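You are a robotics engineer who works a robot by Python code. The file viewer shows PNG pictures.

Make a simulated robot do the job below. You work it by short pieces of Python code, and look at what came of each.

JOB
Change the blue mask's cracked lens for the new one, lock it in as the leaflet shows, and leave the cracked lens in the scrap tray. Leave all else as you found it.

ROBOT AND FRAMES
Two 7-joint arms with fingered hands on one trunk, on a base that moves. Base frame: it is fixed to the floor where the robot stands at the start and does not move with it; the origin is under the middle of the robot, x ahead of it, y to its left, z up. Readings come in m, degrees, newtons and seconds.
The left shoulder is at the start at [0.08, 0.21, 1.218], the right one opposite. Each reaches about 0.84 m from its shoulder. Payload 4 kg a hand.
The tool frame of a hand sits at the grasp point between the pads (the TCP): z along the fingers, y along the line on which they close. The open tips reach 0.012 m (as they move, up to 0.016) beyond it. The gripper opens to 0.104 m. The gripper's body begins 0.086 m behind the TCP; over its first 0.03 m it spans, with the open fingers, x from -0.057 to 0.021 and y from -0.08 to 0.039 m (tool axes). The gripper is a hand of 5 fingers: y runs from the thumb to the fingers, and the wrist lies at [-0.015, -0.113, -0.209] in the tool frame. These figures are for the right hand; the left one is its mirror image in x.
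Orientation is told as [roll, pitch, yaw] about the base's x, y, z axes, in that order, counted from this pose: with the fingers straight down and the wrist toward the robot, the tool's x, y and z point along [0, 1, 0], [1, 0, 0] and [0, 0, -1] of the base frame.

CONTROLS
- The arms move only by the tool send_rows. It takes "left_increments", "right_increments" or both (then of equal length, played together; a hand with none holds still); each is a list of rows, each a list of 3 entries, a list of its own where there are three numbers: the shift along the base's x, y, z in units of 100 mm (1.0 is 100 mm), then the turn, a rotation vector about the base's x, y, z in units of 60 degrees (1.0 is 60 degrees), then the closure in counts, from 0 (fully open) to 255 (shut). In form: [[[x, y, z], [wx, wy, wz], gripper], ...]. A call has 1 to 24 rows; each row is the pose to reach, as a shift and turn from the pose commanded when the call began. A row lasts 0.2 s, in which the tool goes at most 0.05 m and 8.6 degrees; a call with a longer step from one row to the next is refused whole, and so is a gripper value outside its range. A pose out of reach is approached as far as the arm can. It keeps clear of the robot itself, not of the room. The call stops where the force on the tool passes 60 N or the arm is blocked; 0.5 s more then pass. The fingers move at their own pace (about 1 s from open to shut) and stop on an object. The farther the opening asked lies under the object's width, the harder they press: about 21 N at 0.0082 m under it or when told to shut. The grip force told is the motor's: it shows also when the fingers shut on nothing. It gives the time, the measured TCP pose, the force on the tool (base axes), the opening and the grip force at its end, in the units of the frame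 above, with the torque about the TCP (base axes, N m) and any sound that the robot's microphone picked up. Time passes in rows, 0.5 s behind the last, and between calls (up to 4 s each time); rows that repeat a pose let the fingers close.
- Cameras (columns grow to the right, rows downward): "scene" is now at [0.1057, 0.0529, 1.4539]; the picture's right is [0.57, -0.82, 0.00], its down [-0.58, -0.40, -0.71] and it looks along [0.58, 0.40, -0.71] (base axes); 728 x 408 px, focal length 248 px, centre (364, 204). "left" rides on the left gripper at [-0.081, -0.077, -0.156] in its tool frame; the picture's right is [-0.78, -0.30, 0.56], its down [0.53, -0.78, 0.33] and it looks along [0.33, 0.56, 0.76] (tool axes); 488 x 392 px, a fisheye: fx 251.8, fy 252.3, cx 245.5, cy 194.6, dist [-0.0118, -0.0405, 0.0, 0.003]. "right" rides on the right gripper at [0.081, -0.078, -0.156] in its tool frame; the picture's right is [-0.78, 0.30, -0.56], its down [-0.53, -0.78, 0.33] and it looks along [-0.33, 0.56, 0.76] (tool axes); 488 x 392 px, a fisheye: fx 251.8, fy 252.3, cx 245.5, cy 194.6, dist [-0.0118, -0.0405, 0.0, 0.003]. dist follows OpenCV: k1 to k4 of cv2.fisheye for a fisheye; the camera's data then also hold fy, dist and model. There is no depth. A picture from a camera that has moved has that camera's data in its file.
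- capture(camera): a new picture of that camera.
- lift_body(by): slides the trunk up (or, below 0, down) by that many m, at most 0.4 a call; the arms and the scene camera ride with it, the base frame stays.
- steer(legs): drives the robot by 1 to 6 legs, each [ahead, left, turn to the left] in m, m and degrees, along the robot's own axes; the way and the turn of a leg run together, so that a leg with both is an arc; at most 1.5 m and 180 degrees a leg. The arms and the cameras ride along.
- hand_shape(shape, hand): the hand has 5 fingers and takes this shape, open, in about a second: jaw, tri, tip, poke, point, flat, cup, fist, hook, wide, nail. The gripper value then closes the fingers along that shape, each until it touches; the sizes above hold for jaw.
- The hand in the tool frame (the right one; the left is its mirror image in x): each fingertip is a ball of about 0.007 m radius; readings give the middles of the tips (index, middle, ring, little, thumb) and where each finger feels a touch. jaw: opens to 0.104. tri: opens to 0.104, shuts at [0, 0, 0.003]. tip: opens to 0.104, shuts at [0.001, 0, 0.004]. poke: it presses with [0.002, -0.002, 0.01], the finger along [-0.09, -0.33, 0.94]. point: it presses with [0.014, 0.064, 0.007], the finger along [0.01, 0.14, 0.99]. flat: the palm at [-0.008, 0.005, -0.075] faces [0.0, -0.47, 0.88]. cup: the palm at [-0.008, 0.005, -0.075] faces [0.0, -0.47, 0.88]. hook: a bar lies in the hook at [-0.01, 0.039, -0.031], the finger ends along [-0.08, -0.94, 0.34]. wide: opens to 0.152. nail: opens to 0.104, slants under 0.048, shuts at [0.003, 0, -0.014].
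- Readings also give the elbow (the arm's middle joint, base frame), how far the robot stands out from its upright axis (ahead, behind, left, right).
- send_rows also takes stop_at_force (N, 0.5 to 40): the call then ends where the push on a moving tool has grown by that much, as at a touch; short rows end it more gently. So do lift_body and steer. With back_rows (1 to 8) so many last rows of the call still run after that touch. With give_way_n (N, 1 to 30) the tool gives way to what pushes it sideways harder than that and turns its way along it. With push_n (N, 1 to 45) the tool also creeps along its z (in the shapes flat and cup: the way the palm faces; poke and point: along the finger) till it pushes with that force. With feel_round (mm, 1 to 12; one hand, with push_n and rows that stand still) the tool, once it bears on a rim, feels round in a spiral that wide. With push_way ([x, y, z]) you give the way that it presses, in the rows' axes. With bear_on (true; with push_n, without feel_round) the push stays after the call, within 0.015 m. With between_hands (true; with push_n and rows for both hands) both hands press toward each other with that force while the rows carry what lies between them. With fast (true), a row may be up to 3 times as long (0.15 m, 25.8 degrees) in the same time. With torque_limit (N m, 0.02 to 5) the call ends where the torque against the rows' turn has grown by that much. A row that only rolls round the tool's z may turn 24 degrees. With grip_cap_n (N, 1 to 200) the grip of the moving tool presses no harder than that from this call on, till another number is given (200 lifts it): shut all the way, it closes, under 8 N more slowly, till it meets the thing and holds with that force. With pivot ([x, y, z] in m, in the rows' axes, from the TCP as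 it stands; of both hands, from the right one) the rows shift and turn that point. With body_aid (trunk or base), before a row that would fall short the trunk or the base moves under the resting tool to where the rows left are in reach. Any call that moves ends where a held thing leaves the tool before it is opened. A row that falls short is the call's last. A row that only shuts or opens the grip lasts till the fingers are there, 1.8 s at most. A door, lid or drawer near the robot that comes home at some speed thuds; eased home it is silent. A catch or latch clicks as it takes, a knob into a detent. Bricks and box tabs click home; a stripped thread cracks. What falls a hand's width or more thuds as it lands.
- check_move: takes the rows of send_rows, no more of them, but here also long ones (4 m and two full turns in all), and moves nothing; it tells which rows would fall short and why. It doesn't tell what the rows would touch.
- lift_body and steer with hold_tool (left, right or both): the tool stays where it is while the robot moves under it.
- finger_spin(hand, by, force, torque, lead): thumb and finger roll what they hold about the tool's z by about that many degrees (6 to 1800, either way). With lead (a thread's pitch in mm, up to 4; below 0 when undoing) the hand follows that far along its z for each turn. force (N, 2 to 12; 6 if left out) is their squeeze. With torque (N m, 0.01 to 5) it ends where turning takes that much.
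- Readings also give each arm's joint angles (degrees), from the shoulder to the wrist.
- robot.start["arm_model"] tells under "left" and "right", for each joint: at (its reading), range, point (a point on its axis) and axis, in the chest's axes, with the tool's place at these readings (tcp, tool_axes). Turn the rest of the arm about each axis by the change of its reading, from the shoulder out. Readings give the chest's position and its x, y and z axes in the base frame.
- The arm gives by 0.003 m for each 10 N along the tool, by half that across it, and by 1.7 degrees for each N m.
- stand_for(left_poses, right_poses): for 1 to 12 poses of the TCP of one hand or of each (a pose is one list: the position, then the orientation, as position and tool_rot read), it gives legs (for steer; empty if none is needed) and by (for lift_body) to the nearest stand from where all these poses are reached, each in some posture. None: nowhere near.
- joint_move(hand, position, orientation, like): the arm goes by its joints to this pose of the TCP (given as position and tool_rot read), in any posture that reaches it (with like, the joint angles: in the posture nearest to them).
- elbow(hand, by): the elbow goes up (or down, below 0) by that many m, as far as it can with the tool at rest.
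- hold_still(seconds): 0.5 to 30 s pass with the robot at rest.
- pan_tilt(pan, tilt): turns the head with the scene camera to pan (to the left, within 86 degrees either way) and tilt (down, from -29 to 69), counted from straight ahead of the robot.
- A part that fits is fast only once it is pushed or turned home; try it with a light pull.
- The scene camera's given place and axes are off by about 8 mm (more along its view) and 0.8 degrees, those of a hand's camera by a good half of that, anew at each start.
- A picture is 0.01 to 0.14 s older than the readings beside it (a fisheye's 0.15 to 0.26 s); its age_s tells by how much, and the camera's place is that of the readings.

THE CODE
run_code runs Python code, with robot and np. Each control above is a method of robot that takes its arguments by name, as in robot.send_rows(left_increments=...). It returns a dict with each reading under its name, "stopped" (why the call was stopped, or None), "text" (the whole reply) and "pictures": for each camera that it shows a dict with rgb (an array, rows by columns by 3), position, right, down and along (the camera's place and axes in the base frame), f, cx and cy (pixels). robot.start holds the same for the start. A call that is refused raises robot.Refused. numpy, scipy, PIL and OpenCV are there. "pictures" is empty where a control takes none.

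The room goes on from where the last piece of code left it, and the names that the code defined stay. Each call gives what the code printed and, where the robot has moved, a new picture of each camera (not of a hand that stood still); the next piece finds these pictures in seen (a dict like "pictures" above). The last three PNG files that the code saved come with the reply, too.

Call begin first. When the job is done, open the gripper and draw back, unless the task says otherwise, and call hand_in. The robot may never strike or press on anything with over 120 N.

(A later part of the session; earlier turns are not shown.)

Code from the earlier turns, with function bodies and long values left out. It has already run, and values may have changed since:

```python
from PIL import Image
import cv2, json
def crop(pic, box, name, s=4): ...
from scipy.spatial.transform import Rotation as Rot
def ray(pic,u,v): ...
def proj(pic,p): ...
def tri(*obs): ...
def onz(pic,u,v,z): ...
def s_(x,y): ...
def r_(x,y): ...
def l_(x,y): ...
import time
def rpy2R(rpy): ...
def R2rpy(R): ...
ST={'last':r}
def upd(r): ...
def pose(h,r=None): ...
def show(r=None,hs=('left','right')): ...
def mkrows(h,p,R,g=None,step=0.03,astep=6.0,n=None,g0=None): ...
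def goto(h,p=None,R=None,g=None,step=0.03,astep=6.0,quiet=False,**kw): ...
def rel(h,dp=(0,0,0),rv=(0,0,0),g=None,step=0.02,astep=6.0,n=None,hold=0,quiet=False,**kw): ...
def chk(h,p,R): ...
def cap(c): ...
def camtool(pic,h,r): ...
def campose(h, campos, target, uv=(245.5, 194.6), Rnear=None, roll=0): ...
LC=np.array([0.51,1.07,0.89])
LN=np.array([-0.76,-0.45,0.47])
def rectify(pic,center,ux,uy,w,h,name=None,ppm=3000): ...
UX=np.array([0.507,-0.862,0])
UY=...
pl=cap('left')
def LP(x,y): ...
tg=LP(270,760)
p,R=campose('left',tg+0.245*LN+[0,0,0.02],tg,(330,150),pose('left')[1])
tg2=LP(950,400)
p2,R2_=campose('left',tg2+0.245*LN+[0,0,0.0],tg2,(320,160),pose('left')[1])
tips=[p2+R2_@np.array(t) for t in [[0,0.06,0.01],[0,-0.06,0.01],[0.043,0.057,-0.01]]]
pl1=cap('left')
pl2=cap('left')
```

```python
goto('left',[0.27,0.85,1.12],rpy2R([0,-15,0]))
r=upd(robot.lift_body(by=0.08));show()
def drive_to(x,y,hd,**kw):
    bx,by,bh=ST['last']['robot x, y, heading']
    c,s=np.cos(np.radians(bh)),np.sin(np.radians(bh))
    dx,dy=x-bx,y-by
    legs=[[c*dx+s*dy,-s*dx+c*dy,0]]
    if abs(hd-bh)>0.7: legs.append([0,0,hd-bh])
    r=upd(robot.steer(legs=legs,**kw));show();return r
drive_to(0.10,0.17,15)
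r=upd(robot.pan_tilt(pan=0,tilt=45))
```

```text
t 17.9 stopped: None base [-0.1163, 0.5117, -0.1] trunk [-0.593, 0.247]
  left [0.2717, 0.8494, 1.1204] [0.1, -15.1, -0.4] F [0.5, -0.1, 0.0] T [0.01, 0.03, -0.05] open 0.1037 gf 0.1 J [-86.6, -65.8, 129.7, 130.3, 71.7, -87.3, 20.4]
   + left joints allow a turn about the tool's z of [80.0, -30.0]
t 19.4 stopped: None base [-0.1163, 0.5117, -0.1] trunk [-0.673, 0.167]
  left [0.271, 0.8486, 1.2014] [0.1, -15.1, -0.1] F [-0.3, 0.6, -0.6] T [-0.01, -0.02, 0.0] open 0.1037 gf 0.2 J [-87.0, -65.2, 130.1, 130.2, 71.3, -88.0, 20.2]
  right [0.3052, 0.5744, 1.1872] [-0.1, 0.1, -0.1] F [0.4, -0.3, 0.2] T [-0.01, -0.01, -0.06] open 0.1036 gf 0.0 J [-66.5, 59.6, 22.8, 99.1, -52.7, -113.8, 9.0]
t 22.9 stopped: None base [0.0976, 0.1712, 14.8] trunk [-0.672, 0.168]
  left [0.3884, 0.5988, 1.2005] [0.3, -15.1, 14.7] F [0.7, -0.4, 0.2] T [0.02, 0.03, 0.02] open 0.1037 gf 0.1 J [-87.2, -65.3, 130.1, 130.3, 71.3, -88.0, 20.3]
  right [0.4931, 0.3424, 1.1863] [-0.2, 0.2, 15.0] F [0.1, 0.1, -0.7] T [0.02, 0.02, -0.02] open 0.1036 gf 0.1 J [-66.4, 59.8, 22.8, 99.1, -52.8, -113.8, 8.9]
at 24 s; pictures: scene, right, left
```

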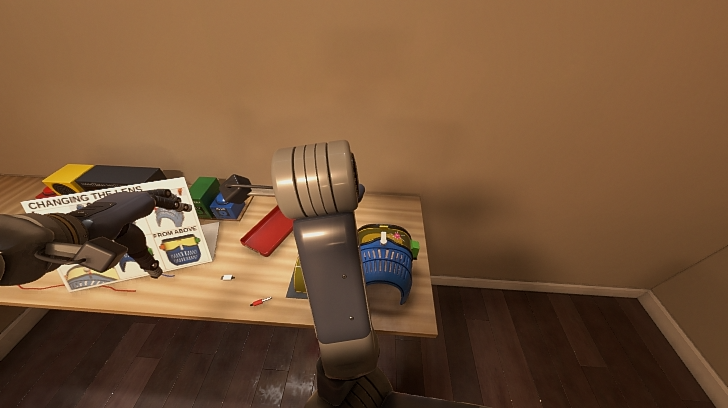

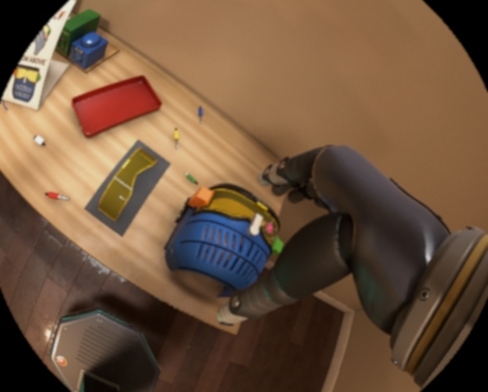

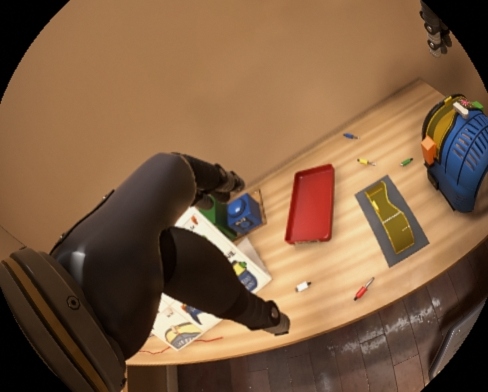

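```python
goto('right',[0.55,0.05,1.15],rpy2R([0,-15,25]))
drive_to(0.17,0.21,14.8)
r=upd(robot.pan_tilt(pan=0,tilt=50))
```

```text
t 27.7 stopped: None base [0.0976, 0.1713, 14.8] trunk [-0.672, 0.168]
  right [0.5518, 0.0481, 1.1516] [0.2, -14.8, 24.9] F [0.7, 0.0, -0.7] T [-0.01, -0.03, 0.01] open 0.1035 gf 0.0 J [-44.3, 85.6, 78.6, 137.3, -42.1, -107.2, -89.1]
   + right joints allow a turn about the tool's z of [200.0, -40.0]
t 29.4 stopped: None base [0.1697, 0.2119, 15.0] trunk [-0.672, 0.168]
  left [0.4603, 0.6389, 1.2001] [0.1, -15.0, 14.7] F [0.1, 0.0, -0.3] T [-0.02, 0.0, -0.04] open 0.1037 gf 0.1 J [-87.0, -65.3, 130.3, 130.3, 71.5, -88.0, 20.3]
  right [0.6243, 0.0877, 1.1512] [0.1, -14.7, 25.0] F [0.4, 0.2, 0.6] T [0.01, -0.02, 0.0] open 0.1035 gf 0.0 J [-44.2, 85.6, 78.6, 137.3, -42.2, -107.3, -89.2]
at 30 s; pictures: scene, right, left
```

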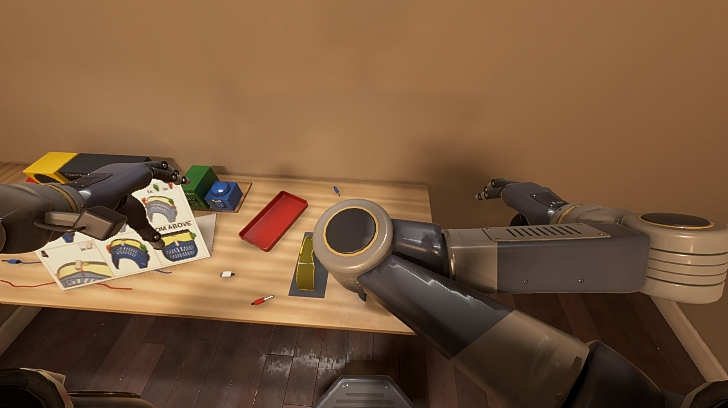

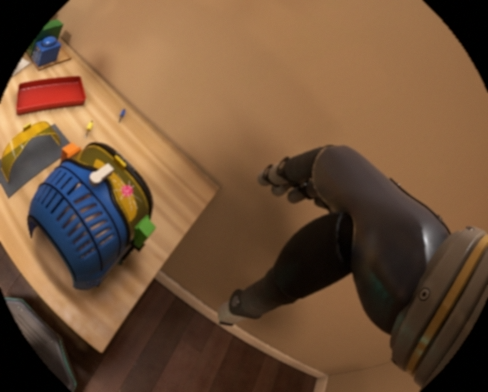

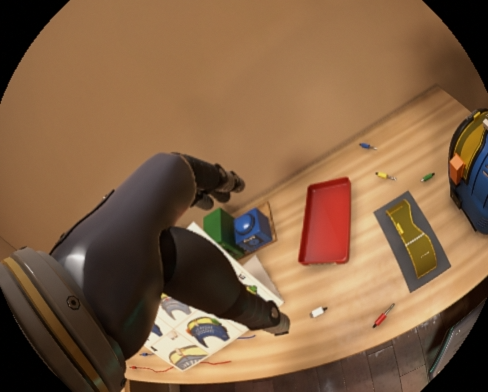

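```python
from scipy.optimize import least_squares
AM=robot.start['arm_model']
def chest(r=None):
    r=r or ST['last']; return np.array(r['chest position']), np.array(r['chest axes']).T
def fk(h,q,ch=None,full=False):
    m=AM[h];R=np.eye(3);t=np.zeros(3);pts=[]
    for i in range(7):
        a=np.array(m['axis'][i]);a/=np.linalg.norm(a);p=np.array(m['point'][i])
        pts.append(R@p+t)
        Ri=Rot.from_rotvec(a*np.radians(q[i]-m['at'][i])).as_matrix()
        t=R@(p-Ri@p)+t;R=R@Ri
    cp,cR=ch or chest()
    pos=cp+cR@(R@np.array(m['tcp'])+t);Rt=cR@R@np.array(m['tool_axes']).T
    if full: return pos,Rt,[cp+cR@x for x in pts]
    return pos,Rt
for h in('left','right'):
    a,b,c=fk(h,ST['last'][h+'_joint angles'],full=True);print(a.round(4),R2rpy(b).round(1),pose(h)[0],ST['last'][h+'_tool_rot'],c[3].round(3),ST['last'][h+'_elbow'])
def iks(h,p,R,n=25,ch=None,seed=0):
    rng=np.random.default_rng(seed);m=AM[h];lo,hi=np.array(m['range']).T;out=[]
    mid=(lo+hi)/2;half=(hi-lo)/2
    def f(q,w):
        a,b=fk(h,q,ch);return np.r_[(a-p)*100,Rot.from_matrix(b@R.T).as_rotvec()*20,w*((q-mid)/half)**3]
    for i in range(n):
        q0=rng.uniform(lo*0.8+mid*0.2,hi*0.8+mid*0.2)
        s=least_squares(f,q0,bounds=(lo,hi),args=(0.1,),max_nfev=60)
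        if np.linalg.norm(s.fun[:6])<0.1:
            q=s.x
            if all(np.abs(q-o[1]).max()>15 for o in out):
                out.append((np.min(np.minimum(q-lo,hi-q)),q,fk(h,q,ch,True)[2][3]))
    out.sort(key=lambda o:-o[0])
    for o in out: print('  margin %.0f'%o[0],o[1].round(0),'elbow',o[2].round(2))
    return out
t=time.time()
print('right');iks('right',np.array([0.66,0.10,1.08]),rpy2R([0,-15,25]))
print('right key');iks('right',np.array([0.72,0.18,0.90]),rpy2R([0,0,15]))
print('left key');iks('left',np.array([0.668,0.375,0.90]),rpy2R([0,0,15]));print(time.time()-t)
```

```text
[0.4588 0.6355 1.2011] [  0.2 -15.2  14.8] [0.4584 0.6382 1.2   ] [0.1, -15.2, 14.7] [0.099 0.681 1.159] [0.098, 0.6821, 1.1624]
[0.6223 0.0838 1.1516] [  0.3 -14.9  25. ] [0.6231 0.0875 1.1514] [0.2, -14.8, 24.9] [0.44  0.293 1.27 ] [0.4395, 0.2956, 1.2715]
right
  margin 17 [-49.  82.  99. 130. -26. -91. -92.] elbow [0.42 0.3  1.26]
  margin 17 [ 26.  14. -10. 130.  22. -94. -14.] elbow [0.35 0.01 1.  ]
  margin 17 [ 60.  19. -47. 130.  28. -89.  -4.] elbow [ 0.35 -0.04  1.01]
  margin 17 [  84.   71.  -94.  130. -139.   57. -139.] elbow [ 0.38 -0.25  1.2 ]
  margin 16 [-46.  95. 105. 130. 148.  84.  75.] elbow [0.43 0.3  1.33]
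  margin 11 [ -96.  -52.   95.  130. -141.   69. -154.] elbow [ 0.37 -0.2   1.11]
  margin 4 [  10.   14.    8.  130. -160.   95.  162.] elbow [0.36 0.03 1.  ]
right key
  margin 47 [-56.  26.  68.  94. -14. -68. -17.] elbow [0.33 0.15 1.02]
  margin 45 [-62.  44.  90.  94. -23. -62. -36.] elbow [0.33 0.23 1.08]
  margin 45 [-23.  14.  22.  94.  -5. -70.  -0.] elbow [0.34 0.07 1.  ]
  margin 44 [ 35.  19. -50.  94.   4. -71.  17.] elbow [ 0.38 -0.02  1.01]
  margin 44 [ 10.  14. -17.  94.  -1. -71.   8.] elbow [0.36 0.03 1.  ]
  margin 31 [  44.   75. -116.   94.   31.  -52.   79.] elbow [ 0.55 -0.13  1.23]
  margin 16 [-55.  71. 113.  94. 148.  48. 113.] elbow [0.38 0.3  1.21]
  margin 14 [  46.   72. -114.   94. -150.   53. -104.] elbow [ 0.54 -0.14  1.21]
left key
  margin 44 [-44.  21.  23.  86. -21. -71.  20.] elbow [0.27 0.38 1.01]
  margin 42 [-22.  20.  -5.  86. -15. -73.  28.] elbow [0.28 0.42 1.01]
  margin 40 [ 10.  27. -50.  86.  -4. -75.  43.] elbow [0.3  0.5  1.02]
  margin 31 [-76.  47.  85.  86. -41. -54. -10.] elbow [0.28 0.23 1.09]
  margin 28 [-71.  73. 112.  86. 129.  35. 144.] elbow [0.34 0.18 1.22]
  margin 25 [  14.   83. -122.   86.   39.  -56.  101.] elbow [0.45 0.59 1.27]
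  margin 18 [  18.   75. -114.   86. -146.   62.  -87.] elbow [0.43 0.61 1.23]
  margin 7 [ -55.   24.   39.   86.  155.   69. -165.] elbow [0.27 0.35 1.02]
  margin 5 [ -43.   21.   22.   86.  159.   71. -159.] elbow [0.27 0.38 1.01]
  margin 3 [104. -54. -87.  86. 135.  49. 164.] elbow [0.3  0.21 1.12]
  margin 3 [104. -44. -98.  86. -40. -56.  -7.] elbow [0.28 0.24 1.08]
22.108877897262573
at 30 s; pictures: none, as the robot has not moved
```

```python
r=upd(robot.joint_move(hand='right',position=[0.66,0.10,1.12],orientation=[0,-15,25],like=[50,20,-40,128,25,-90,-5]));show(r,('right',))
r=upd(robot.joint_move(hand='left',position=[0.60,0.52,1.12],orientation=[0,-15,5],like=[30,25,-50,120,10,-90,20]));show(r,('left',))
print(r['left_elbow'],r['right_elbow'])
```

```text
Traceback (most recent call last):
  File "code13", line 2, in <module>
    r=upd(robot.joint_move(hand='right',position=[0.66,0.10,1.12],orientation=[0,-15,25],like=[50,20,-40,128,25,-90,-5]));show(r,('right',))
          ~~~~~~~~~~~~~~~~^^^^^^^^^^^^^^^^^^^^^^^^^^^^^^^^^^^^^^^^^^^^^^^^^^^^^^^^^^^^^^^^^^^^^^^^^^^^^^^^^^^^^^^^^^^^^^
Refused: it found no way there; nothing moved
at 30 s; pictures: scene
```

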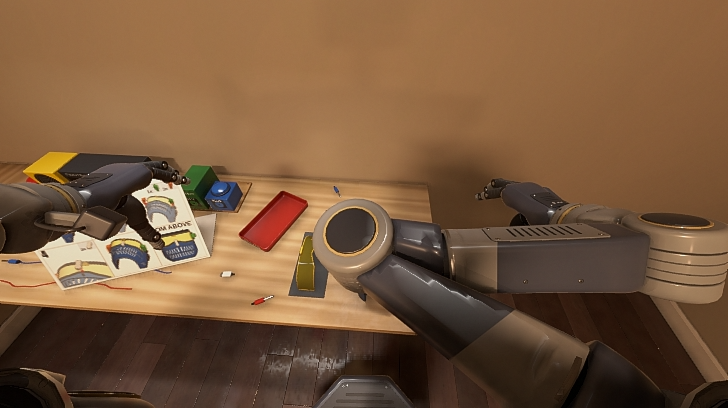

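```python
r=upd(robot.elbow(hand='right',by=-0.3));show(r,('right',));print(r['right_elbow'])
```

```text
t 31.3 stopped: None base [0.1695, 0.2118, 15.0] trunk [-0.672, 0.168]
  right [0.6232, 0.0871, 1.1515] [0.0, -14.6, 25.0] F [-0.2, 0.4, -0.9] T [-0.01, 0.03, 0.01] open 0.1035 gf 0.1 J [-41.1, 72.7, 72.9, 137.3, -32.9, -115.1, -78.0]
   + right hand out of reach, approached as far as the arm can row 1
[0.4481, 0.2736, 1.2044]
at 31 s; pictures: scene
```

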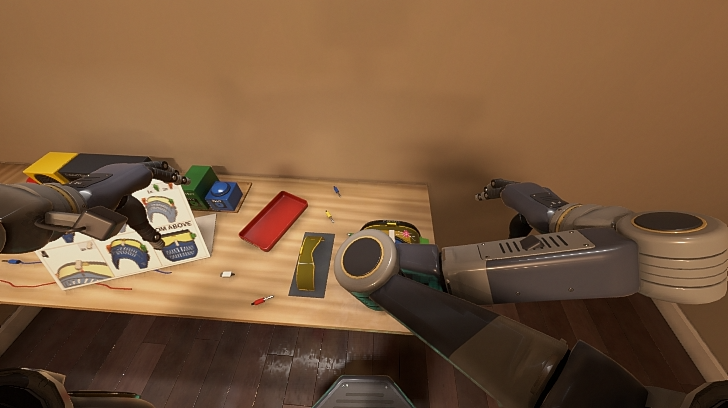

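```python
goto('right',[0.74,0.10,1.15],rpy2R([0,-40,20]))
r=upd(robot.elbow(hand='right',by=-0.3));show(r,('right',));print(r['right_elbow'])
goto('left',[0.66,0.56,1.16],rpy2R([0,-40,10]))
print(ST['last']['left_elbow'])
```

```text
t 32.9 stopped: None base [0.1695, 0.2118, 15.0] trunk [-0.672, 0.168]
  right [0.7385, 0.0987, 1.1503] [0.5, -40.3, 19.6] F [-0.8, -0.6, -0.8] T [0.02, 0.0, 0.01] open 0.1035 gf 0.1 J [-45.5, 72.3, 97.6, 125.3, 5.9, -86.5, -84.5]
   + right joints allow a turn about the tool's z of [40.0, -40.0]
t 35.4 stopped: None base [0.1695, 0.2118, 15.0] trunk [-0.672, 0.168]
  right [0.7389, 0.0985, 1.1502] [0.5, -40.2, 19.5] F [0.4, -0.3, 1.0] T [0.01, 0.01, 0.02] open 0.1035 gf 0.2 J [-14.1, 15.7, 37.4, 125.2, 25.9, -68.6, -26.2]
   + right hand out of reach, approached as far as the arm can row 1
[0.3548, 0.0696, 1.0027]
t 37.4 stopped: None base [0.1695, 0.2118, 15.0] trunk [-0.672, 0.168]
  left [0.6346, 0.5698, 1.1655] [-0.2, -36.6, 10.6] F [1.4, 0.2, -0.6] T [0.02, -0.01, -0.02] open 0.1037 gf 0.1 J [-106.5, -66.2, 94.8, 123.0, 18.6, -52.4, 53.3]
   + left hand out of reach, approached as far as the arm can row 8 (row 8: joint 1, 2 at its end (1 is at the shoulder); short by 0.028 m and 3.0 degrees)
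   + left joints allow a turn about the tool's z of [50.0, 0.0]
[0.1795, 0.7063, 1.176]
at 37 s; pictures: scene, right, left
```

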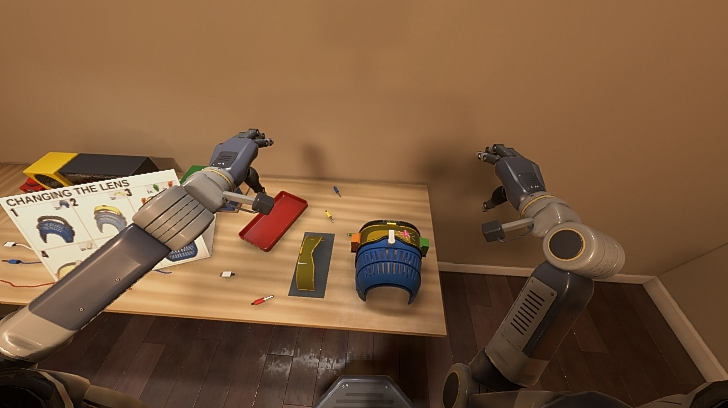

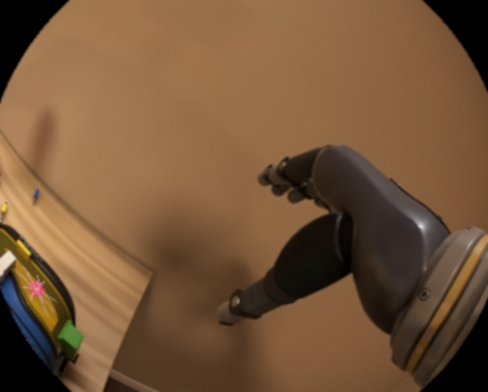

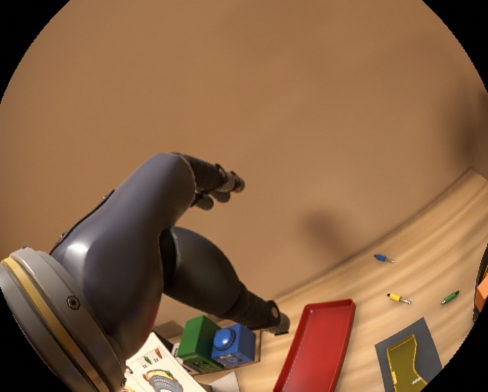

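```python
try:
    r=upd(robot.joint_move(hand='left',position=[0.62,0.56,1.16],orientation=[0,-36,10],like=[40,30,-50,123,10,-70,20]));show(r,('left',))
except robot.Refused as e:
    print(e)
    r=upd(robot.elbow(hand='left',by=-0.3));show(r,('left',))
print(r['left_elbow'])
```

```text
it found no way there; nothing moved
t 37.8 stopped: None base [0.1695, 0.2118, 15.0] trunk [-0.672, 0.168]
  left [0.6354, 0.5693, 1.1641] [-0.3, -36.7, 10.7] F [-0.4, 0.0, 0.7] T [-0.01, -0.01, 0.01] open 0.1037 gf 0.0 J [-106.6, -66.2, 94.9, 122.9, 18.6, -52.5, 53.3]
   + left hand out of reach, approached as far as the arm can row 1
[0.1804, 0.7057, 1.1751]
at 38 s; pictures: scene
```

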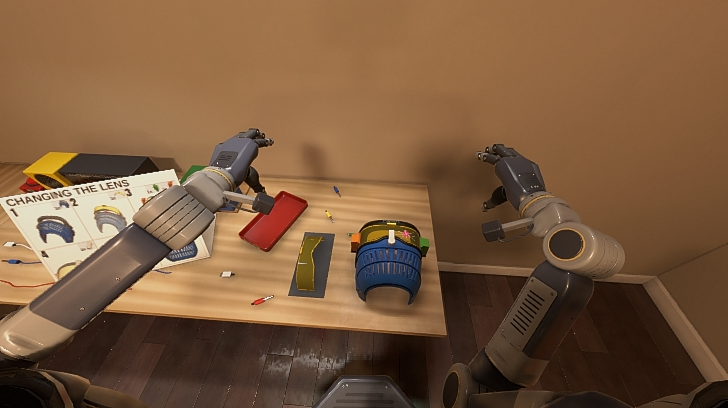

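```python
q0=np.array(ST['last']['left_joint angles'])
for q1 in ([-85,5,85,115,0,-45,30],[-10,25,0,110,0,-65,20]):
    q1=np.array(q1,float)
    for s in np.linspace(0,1,5):
        a,b,c=fk('left',q0+(q1-q0)*s,full=True);print(a.round(3),R2rpy(b).round(0),c[3].round(2))
    q0=q1;print()
```

```text
[0.633 0.568 1.166] [  0. -37.  11.] [0.18 0.71 1.18]
[0.626 0.574 1.113] [-10. -34.  21.] [0.16 0.65 1.1 ]
[0.624 0.561 1.07 ] [-19. -30.  29.] [0.15 0.58 1.04]
[0.632 0.533 1.046] [-28. -27.  37.] [0.16 0.49 1.01]
[0.651 0.499 1.047] [-37. -24.  44.] [0.18 0.4  1.  ]

[0.651 0.499 1.047] [-37. -24.  44.] [0.18 0.4  1.  ]
[0.666 0.463 1.053] [-37. -22.  40.] [0.21 0.39 1.  ]
[0.686 0.441 1.081] [-36. -23.  35.] [0.24 0.39 1.  ]
[0.703 0.437 1.113] [-32. -26.  30.] [0.28 0.41 1.01]
[0.713 0.45  1.136] [-22. -30.  23.] [0.3  0.44 1.02]
at 38 s; pictures: none, as the robot has not moved
```

```python
def jm(h,q):
    a,b=fk(h,q)
    r=upd(robot.joint_move(hand=h,position=a.tolist(),orientation=R2rpy(b).tolist(),like=list(map(float,q))));show(r,(h,));print(r[h+'_elbow']);return r
jm('left',[-70,12,62,115,0,-50,30])
```

```text
Traceback (most recent call last):
  File "code18", line 5, in <module>
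    jm('left',[-70,12,62,115,0,-50,30])
    ~~^^^^^^^^^^^^^^^^^^^^^^^^^^^^^^^^^
  File "code18", line 4, in jm
    r=upd(robot.joint_move(hand=h,position=a.tolist(),orientation=R2rpy(b).tolist(),like=list(map(float,q))));show(r,(h,));print(r[h+'_elbow']);return r
          ~~~~~~~~~~~~~~~~^^^^^^^^^^^^^^^^^^^^^^^^^^^^^^^^^^^^^^^^^^^^^^^^^^^^^^^^^^^^^^^^^^^^^^^^^^^^^^^^^^
Refused: it found no way there; nothing moved
at 38 s; pictures: scene
```

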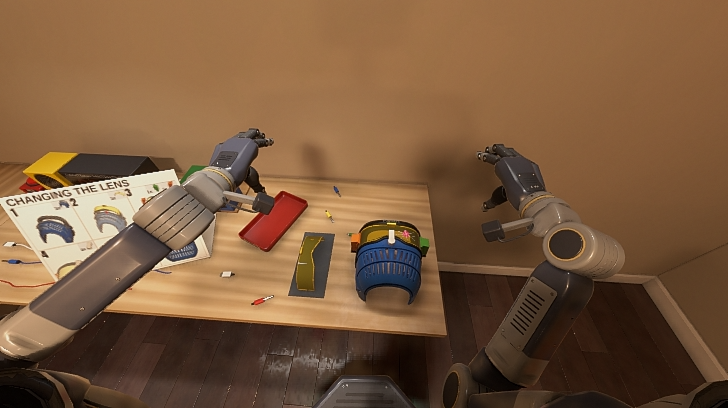

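```python
goto('left',[0.59,0.63,1.08],rpy2R([0,-35,15]))
print(ST['last']['left_elbow'])
r=upd(robot.elbow(hand='left',by=-0.3));show(r,('left',));print(r['left_elbow'])
```

```text
t 39.0 stopped: None base [0.1695, 0.2118, 15.0] trunk [-0.672, 0.168]
  left [0.5877, 0.6318, 1.081] [0.0, -35.4, 14.8] F [-0.7, 0.3, -0.1] T [0.0, 0.01, -0.03] open 0.1037 gf 0.1 J [-83.4, -49.0, 82.0, 120.0, 15.7, -37.7, 35.3]
   + left joints allow a turn about the tool's z of [20.0, -40.0]
[0.0926, 0.6401, 1.1033]
t 40.5 stopped: None base [0.1695, 0.2118, 15.0] trunk [-0.672, 0.168]
  left [0.59, 0.6307, 1.0803] [0.1, -35.3, 14.7] F [-0.4, -1.2, -0.8] T [-0.02, -0.01, 0.0] open 0.1037 gf 0.1 J [-88.7, -15.1, 107.1, 119.9, 28.7, -51.7, -10.0]
   + left hand out of reach, approached as far as the arm can row 1
[0.1548, 0.5, 1.0058]
at 40 s; pictures: scene, left
```

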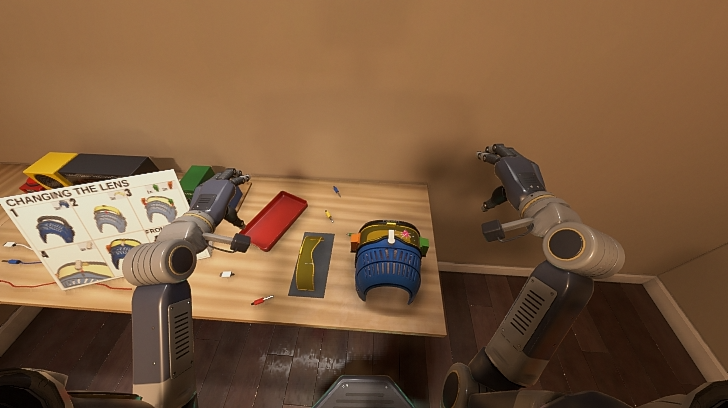

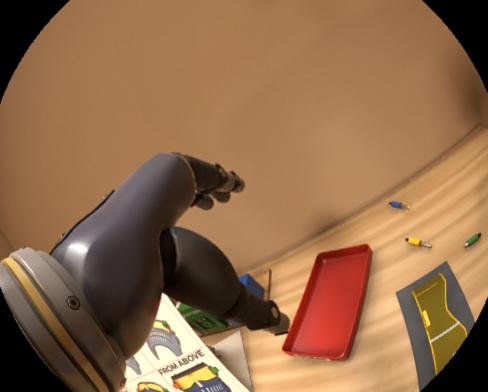

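```python
q0=np.array(ST['last']['left_joint angles'])
for q1 in ([10,22,-20,112,10,-65,20],[-30,15,35,115,15,-60,5]):
    q1=np.array(q1,float)
    pts=[fk('left',q0+(q1-q0)*s)[0] for s in np.linspace(0,1,6)];print(np.round(pts,2).tolist())
    try:
        jm('left',q1);break
    except robot.Refused as e: print(e)
```

```text
[[0.59, 0.63, 1.08], [0.59, 0.56, 1.02], [0.61, 0.5, 1.02], [0.65, 0.46, 1.05], [0.68, 0.44, 1.09], [0.69, 0.44, 1.11]]
t 45.0 stopped: None base [0.1695, 0.2118, 15.0] trunk [-0.672, 0.168]
  left [0.6928, 0.4425, 1.1123] [-20.8, -27.3, 17.5] F [0.0, -0.6, 1.2] T [-0.02, 0.01, -0.02] open 0.1037 gf 0.0 J [8.1, 21.9, -18.4, 112.3, 9.3, -65.5, 19.9]
[0.2793, 0.4752, 1.0118]
at 45 s; pictures: scene, left
```

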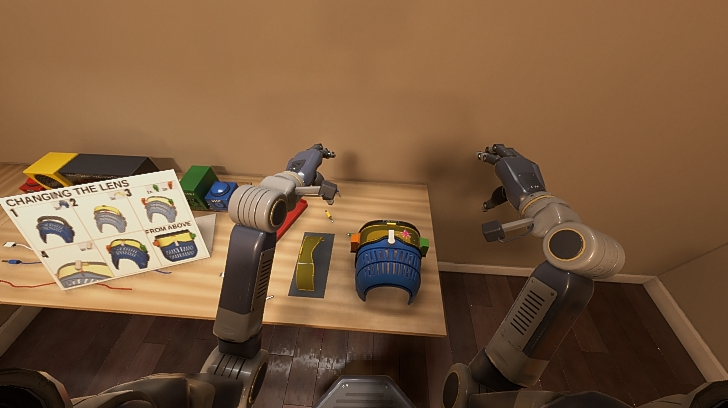

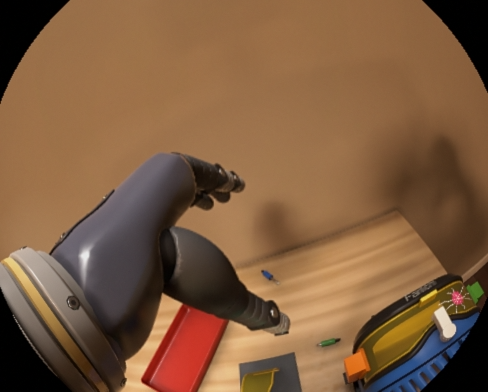

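```python
HD=15.0;MO=np.array([0.695,0.276,0.0])
def MR(): return Rot.from_euler('z',HD,degrees=True).as_matrix()
def M(x,y,z): return MO+MR()@np.array([x,y,z],float)
def toM(p): return ((np.array(p)-MO)@MR()).round(4)
def MRot(r,p,y): return rpy2R([r,p,y+HD])
VIEWS={}
def snap(name,h,wait=0.5):
    r=upd(robot.hold_still(seconds=wait))
    pic=dict(cap(h))
    if h!='scene': pic['tp'],pic['tR']=pose(h,r)
    pic['h']=h;VIEWS[name]=pic;return pic
def persp(pic,target,fov_m,name=None,W=900,up=(0,0,1),H=None):
    # virtual pinhole view centred on target, fov_m wide at target distance
    H=H or W
    c=np.array(pic['position']);a=np.array(target)-c;d=np.linalg.norm(a);a/=d
    up=np.array(up,float)
    if abs(a@up)>0.85: up=MR()[:,0]
    rt=np.cross(a,up);rt/=np.linalg.norm(rt);dn=np.cross(a,rt)
    im=rectify(pic,target,rt,dn,fov_m+1e-9,fov_m*H/W+1e-9,name,W/fov_m)
    return dict(position=c,right=rt,down=dn,along=a,f=W/fov_m*d,cx=im.shape[1]/2,cy=im.shape[0]/2,rgb=im,src=pic)
PV={}
goto('left',M(-0.02,0.11,1.03),MRot(0,0,0));snap('L1','left')
goto('left',M(0.0,0.19,0.95),MRot(0,0,-25));snap('L2','left')
PV['L1']=persp(VIEWS['L1'],M(-0.02,0,0.93),0.32,'a.png',1100)
PV['L2']=persp(VIEWS['L2'],M(-0.02,0.04,0.90),0.28,'b.png',1100)
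```

```text
t 46.5 stopped: None base [0.1695, 0.2118, 15.0] trunk [-0.672, 0.168]
  left [0.647, 0.3778, 1.0291] [0.1, 0.0, 14.9] F [0.0, -0.8, -0.2] T [-0.01, -0.01, -0.01] open 0.1037 gf 0.2 J [-6.4, 32.3, -26.3, 101.4, -5.6, -99.0, 30.5]
   + left joints allow a turn about the tool's z of [210.0, -160.0]
t 48.4 stopped: None base [0.1695, 0.2118, 15.0] trunk [-0.672, 0.168]
  left [0.6445, 0.4623, 0.9498] [-0.3, 0.1, -9.8] F [-0.1, 0.0, -0.1] T [0.0, -0.03, -0.05] open 0.1037 gf 0.0 J [12.5, 21.5, -21.6, 96.1, 16.9, -79.7, -12.0]
   + left joints allow a turn about the tool's z of [170.0, -190.0]
at 49 s; pictures: scene, left, a.png, b.png
```

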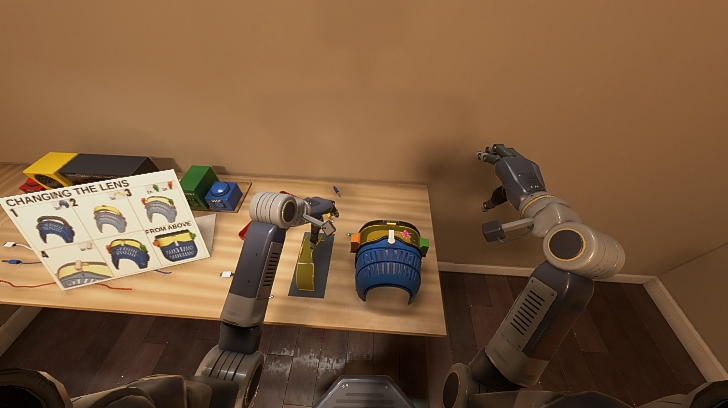

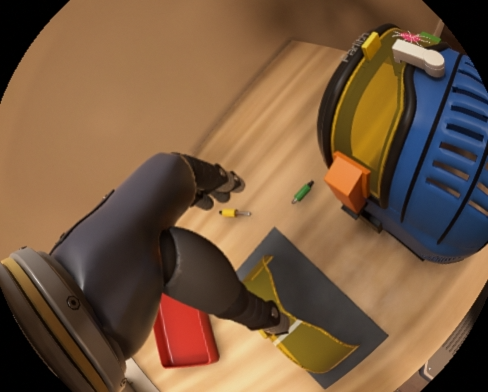

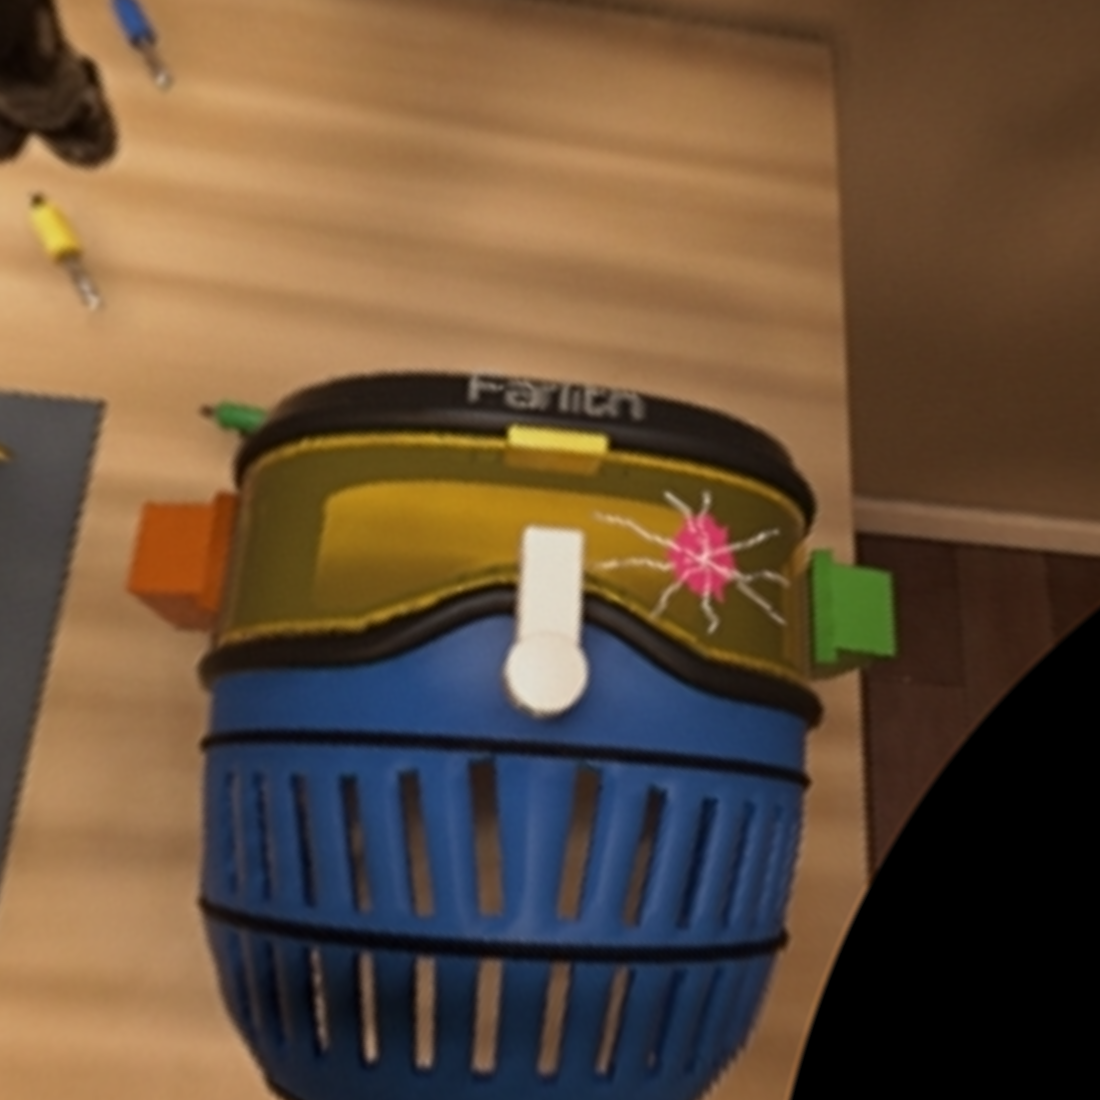

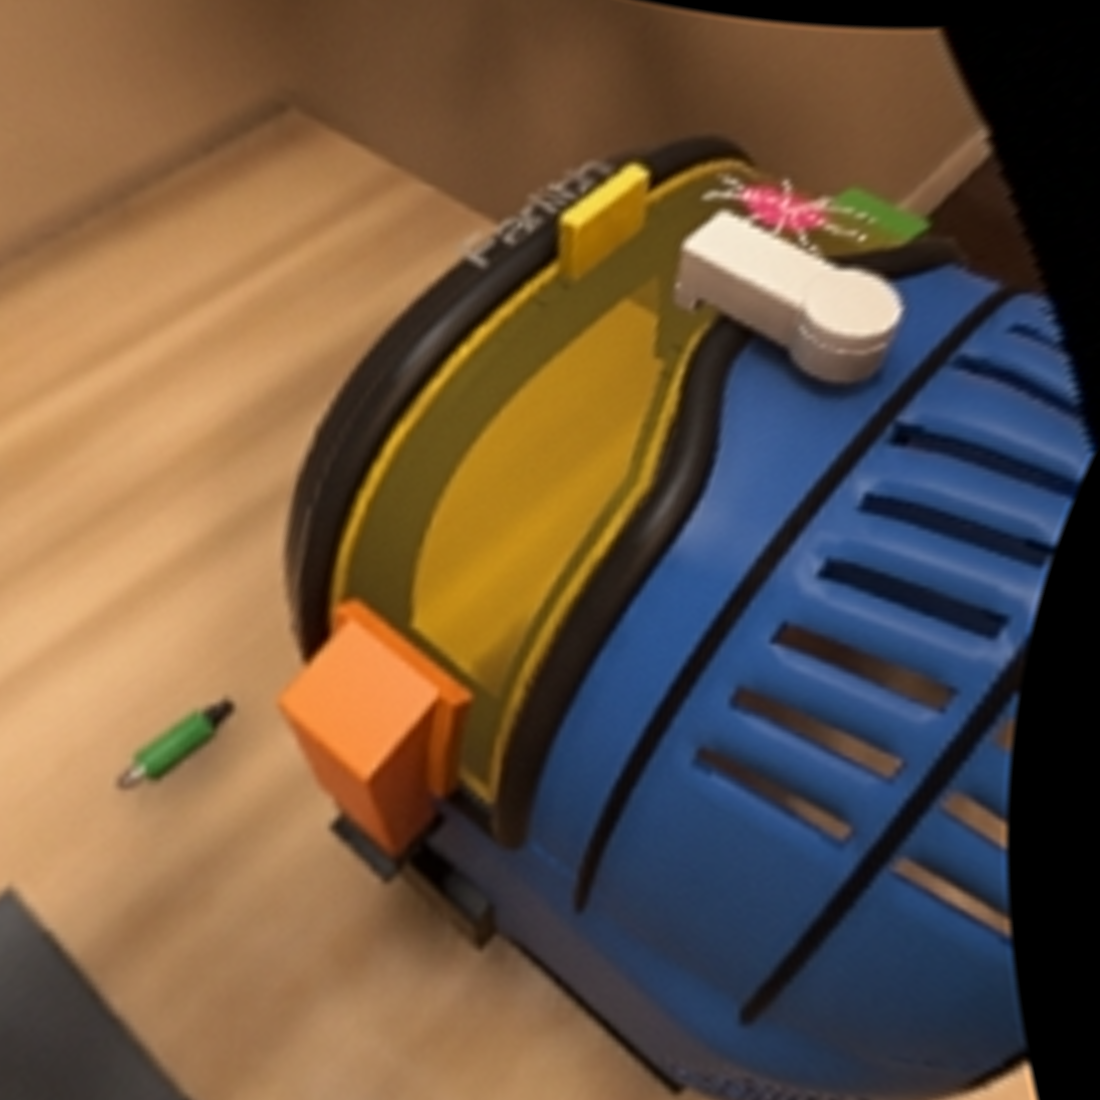

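```python
def handpts(h,p,R):
    pts=[[0.006,0.059,0.003],[-0.028,0.06,0],[-0.043,0.057,-0.019],[0,-0.06,0.002],[0,0,0.01],[0.02,0.07,-0.04],[-0.058,0.07,-0.05],
         [0.021,-0.08,-0.1],[-0.057,-0.08,-0.1],[0.021,0.039,-0.1],[-0.057,0.039,-0.1],[0.1,-0.078,-0.14],[0.081,-0.1,-0.14],[0.081,-0.055,-0.14],[-0.015,-0.16,-0.19],[-0.015,-0.113,-0.209]]
    pts=np.array(pts,float)
    if h=='left': pts[:,0]*=-1
    return p+pts@R.T
def clear(h,p,R):
    W=handpts(h,p,R);q=toM(W)
    lo=np.array([-0.17,-0.125,0]);hi=np.array([0.06,0.125,0.975])
    d=np.linalg.norm(np.maximum(0,np.maximum(lo-q,q-hi)),axis=1)
    return 'mask %.3f minz %.3f'%(d.min(),W[:,2].min())
cands={}
for nm,cp,tg,uv,Rn in [('L3',M(-0.06,0.28,1.0),M(0,0.08,0.90),(330,150),MRot(0,-40,-60)),
                    ('L4',M(0.04,0.22,1.07),M(0,0.05,0.92),(330,150),MRot(-10,-15,-80)),
                    ('L5',M(-0.14,0.14,1.06),M(0,0.05,0.92),(330,150),MRot(0,-30,-10))]:
    p,R=campose('left',cp,tg,uv,Rn);cands[nm]=(p,R);print(nm,toM(p),R2rpy(R).round(0),clear('left',p,R));chk('left',p,R)
```

```text
L3 [0.0624 0.1697 0.9018] [ -4. -31. -52.] mask 0.002 minz 0.870
every row is in reach
left fingertips at the last pose, as now bent (base frame): [[0.738, 0.411, 0.928], [0.753, 0.42, 0.927], [0.766, 0.431, 0.93], [0.772, 0.45, 0.944], [0.682, 0.496, 0.869]]
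L4 [0.0906 0.1098 0.9215] [-14. -13. -69.] mask 0.027 minz 0.906
left hand would fall short: row 9 (row 9: joint 4 at its end (1 is at the shoulder); short by 0.009 m and 4.0 degrees; the last pose is in reach with the trunk moved by -0.1 m; with body_aid the robot looks for a place from which the rows are in reach)
left fingertips at the last pose, as now bent (base frame): [[0.769, 0.35, 0.933], [0.785, 0.353, 0.928], [0.801, 0.358, 0.928], [0.817, 0.371, 0.942], [0.735, 0.459, 0.906]]
L5 [-0.0083  0.1517  0.9211] [ -8. -15.  -6.] mask 0.000 minz 0.903
every row is in reach
left fingertips at the last pose, as now bent (base frame): [[0.704, 0.408, 0.934], [0.708, 0.424, 0.931], [0.71, 0.441, 0.933], [0.705, 0.46, 0.948], [0.593, 0.426, 0.903]]
at 49 s; pictures: scene
```

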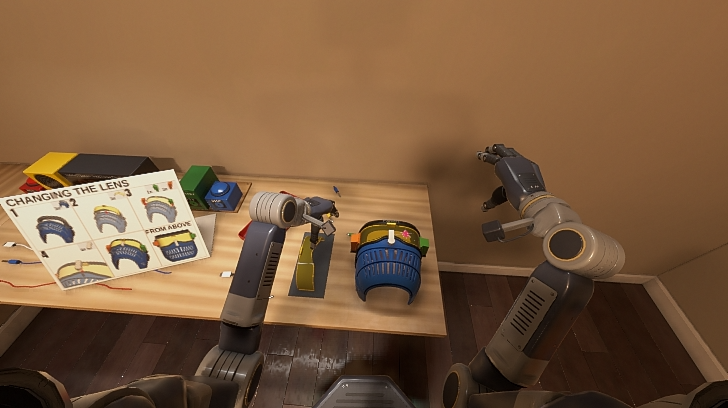

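```python
p,R=cands['L3'];p=p+MR()@np.array([0,0.04,0]);print(clear('left',p,R))
goto('left',p,R);snap('L3','left')
p,R=cands['L5'];p=p+MR()@np.array([0,0.045,0.01]);print(clear('left',p,R))
goto('left',p+MR()@np.array([0,0.02,0]),R);goto('left',p,R);snap('L5','left')
goto('left',M(0.06,0.17,1.0),MRot(-5,0,-65));snap('L4','left')
PV['L3']=persp(VIEWS['L3'],M(-0.02,0.08,0.88),0.28,'a.png',1100)
PV['L5']=persp(VIEWS['L5'],M(-0.02,0.06,0.88),0.28,'b.png',1100)
PV['L4']=persp(VIEWS['L4'],M(-0.02,0.04,0.90),0.28,'c.png',1100)
```

```text
mask 0.038 minz 0.870
t 51.3 stopped: None base [0.1695, 0.2118, 15.0] trunk [-0.672, 0.168]
  left [0.7011, 0.4942, 0.8999] [-3.2, -30.6, -52.7] F [-0.4, -0.1, -0.3] T [0.01, 0.0, 0.0] open 0.1037 gf 0.1 J [20.7, 38.4, -11.9, 43.3, 76.2, -80.1, -92.6]
   + left joints allow a turn about the tool's z of [30.0, -220.0]
mask 0.042 minz 0.913
t 53.8 stopped: None base [0.1695, 0.2118, 15.0] trunk [-0.672, 0.168]
  left [0.632, 0.4846, 0.9328] [-7.9, -15.5, -5.9] F [-0.5, -0.2, 0.0] T [0.03, 0.01, -0.02] open 0.1037 gf 0.1 J [21.8, 7.2, -16.2, 99.6, 32.4, -62.2, -27.6]
   + left joints allow a turn about the tool's z of [180.0, -230.0]
t 55.1 stopped: None base [0.1695, 0.2118, 15.0] trunk [-0.672, 0.168]
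  left [0.6351, 0.4617, 0.9311] [-8.7, -15.0, -5.9] F [-0.1, 0.1, 0.4] T [0.0, -0.01, 0.0] open 0.1037 gf 0.1 J [19.4, 6.9, -17.7, 99.7, 30.0, -60.7, -23.6]
   + left joints allow a turn about the tool's z of [180.0, -120.0]
t 57.6 stopped: None base [0.1695, 0.2118, 15.0] trunk [-0.672, 0.168]
  left [0.711, 0.4565, 1.0009] [-4.9, -0.1, -50.4] F [-0.3, 0.0, 0.1] T [0.0, 0.01, -0.03] open 0.1037 gf 0.1 J [12.3, 50.2, -22.2, 62.7, 50.8, -90.6, -49.0]
   + left joints allow a turn about the tool's z of [50.0, -180.0]
at 58 s; pictures: scene, left, a.png, b.png, c.png
```

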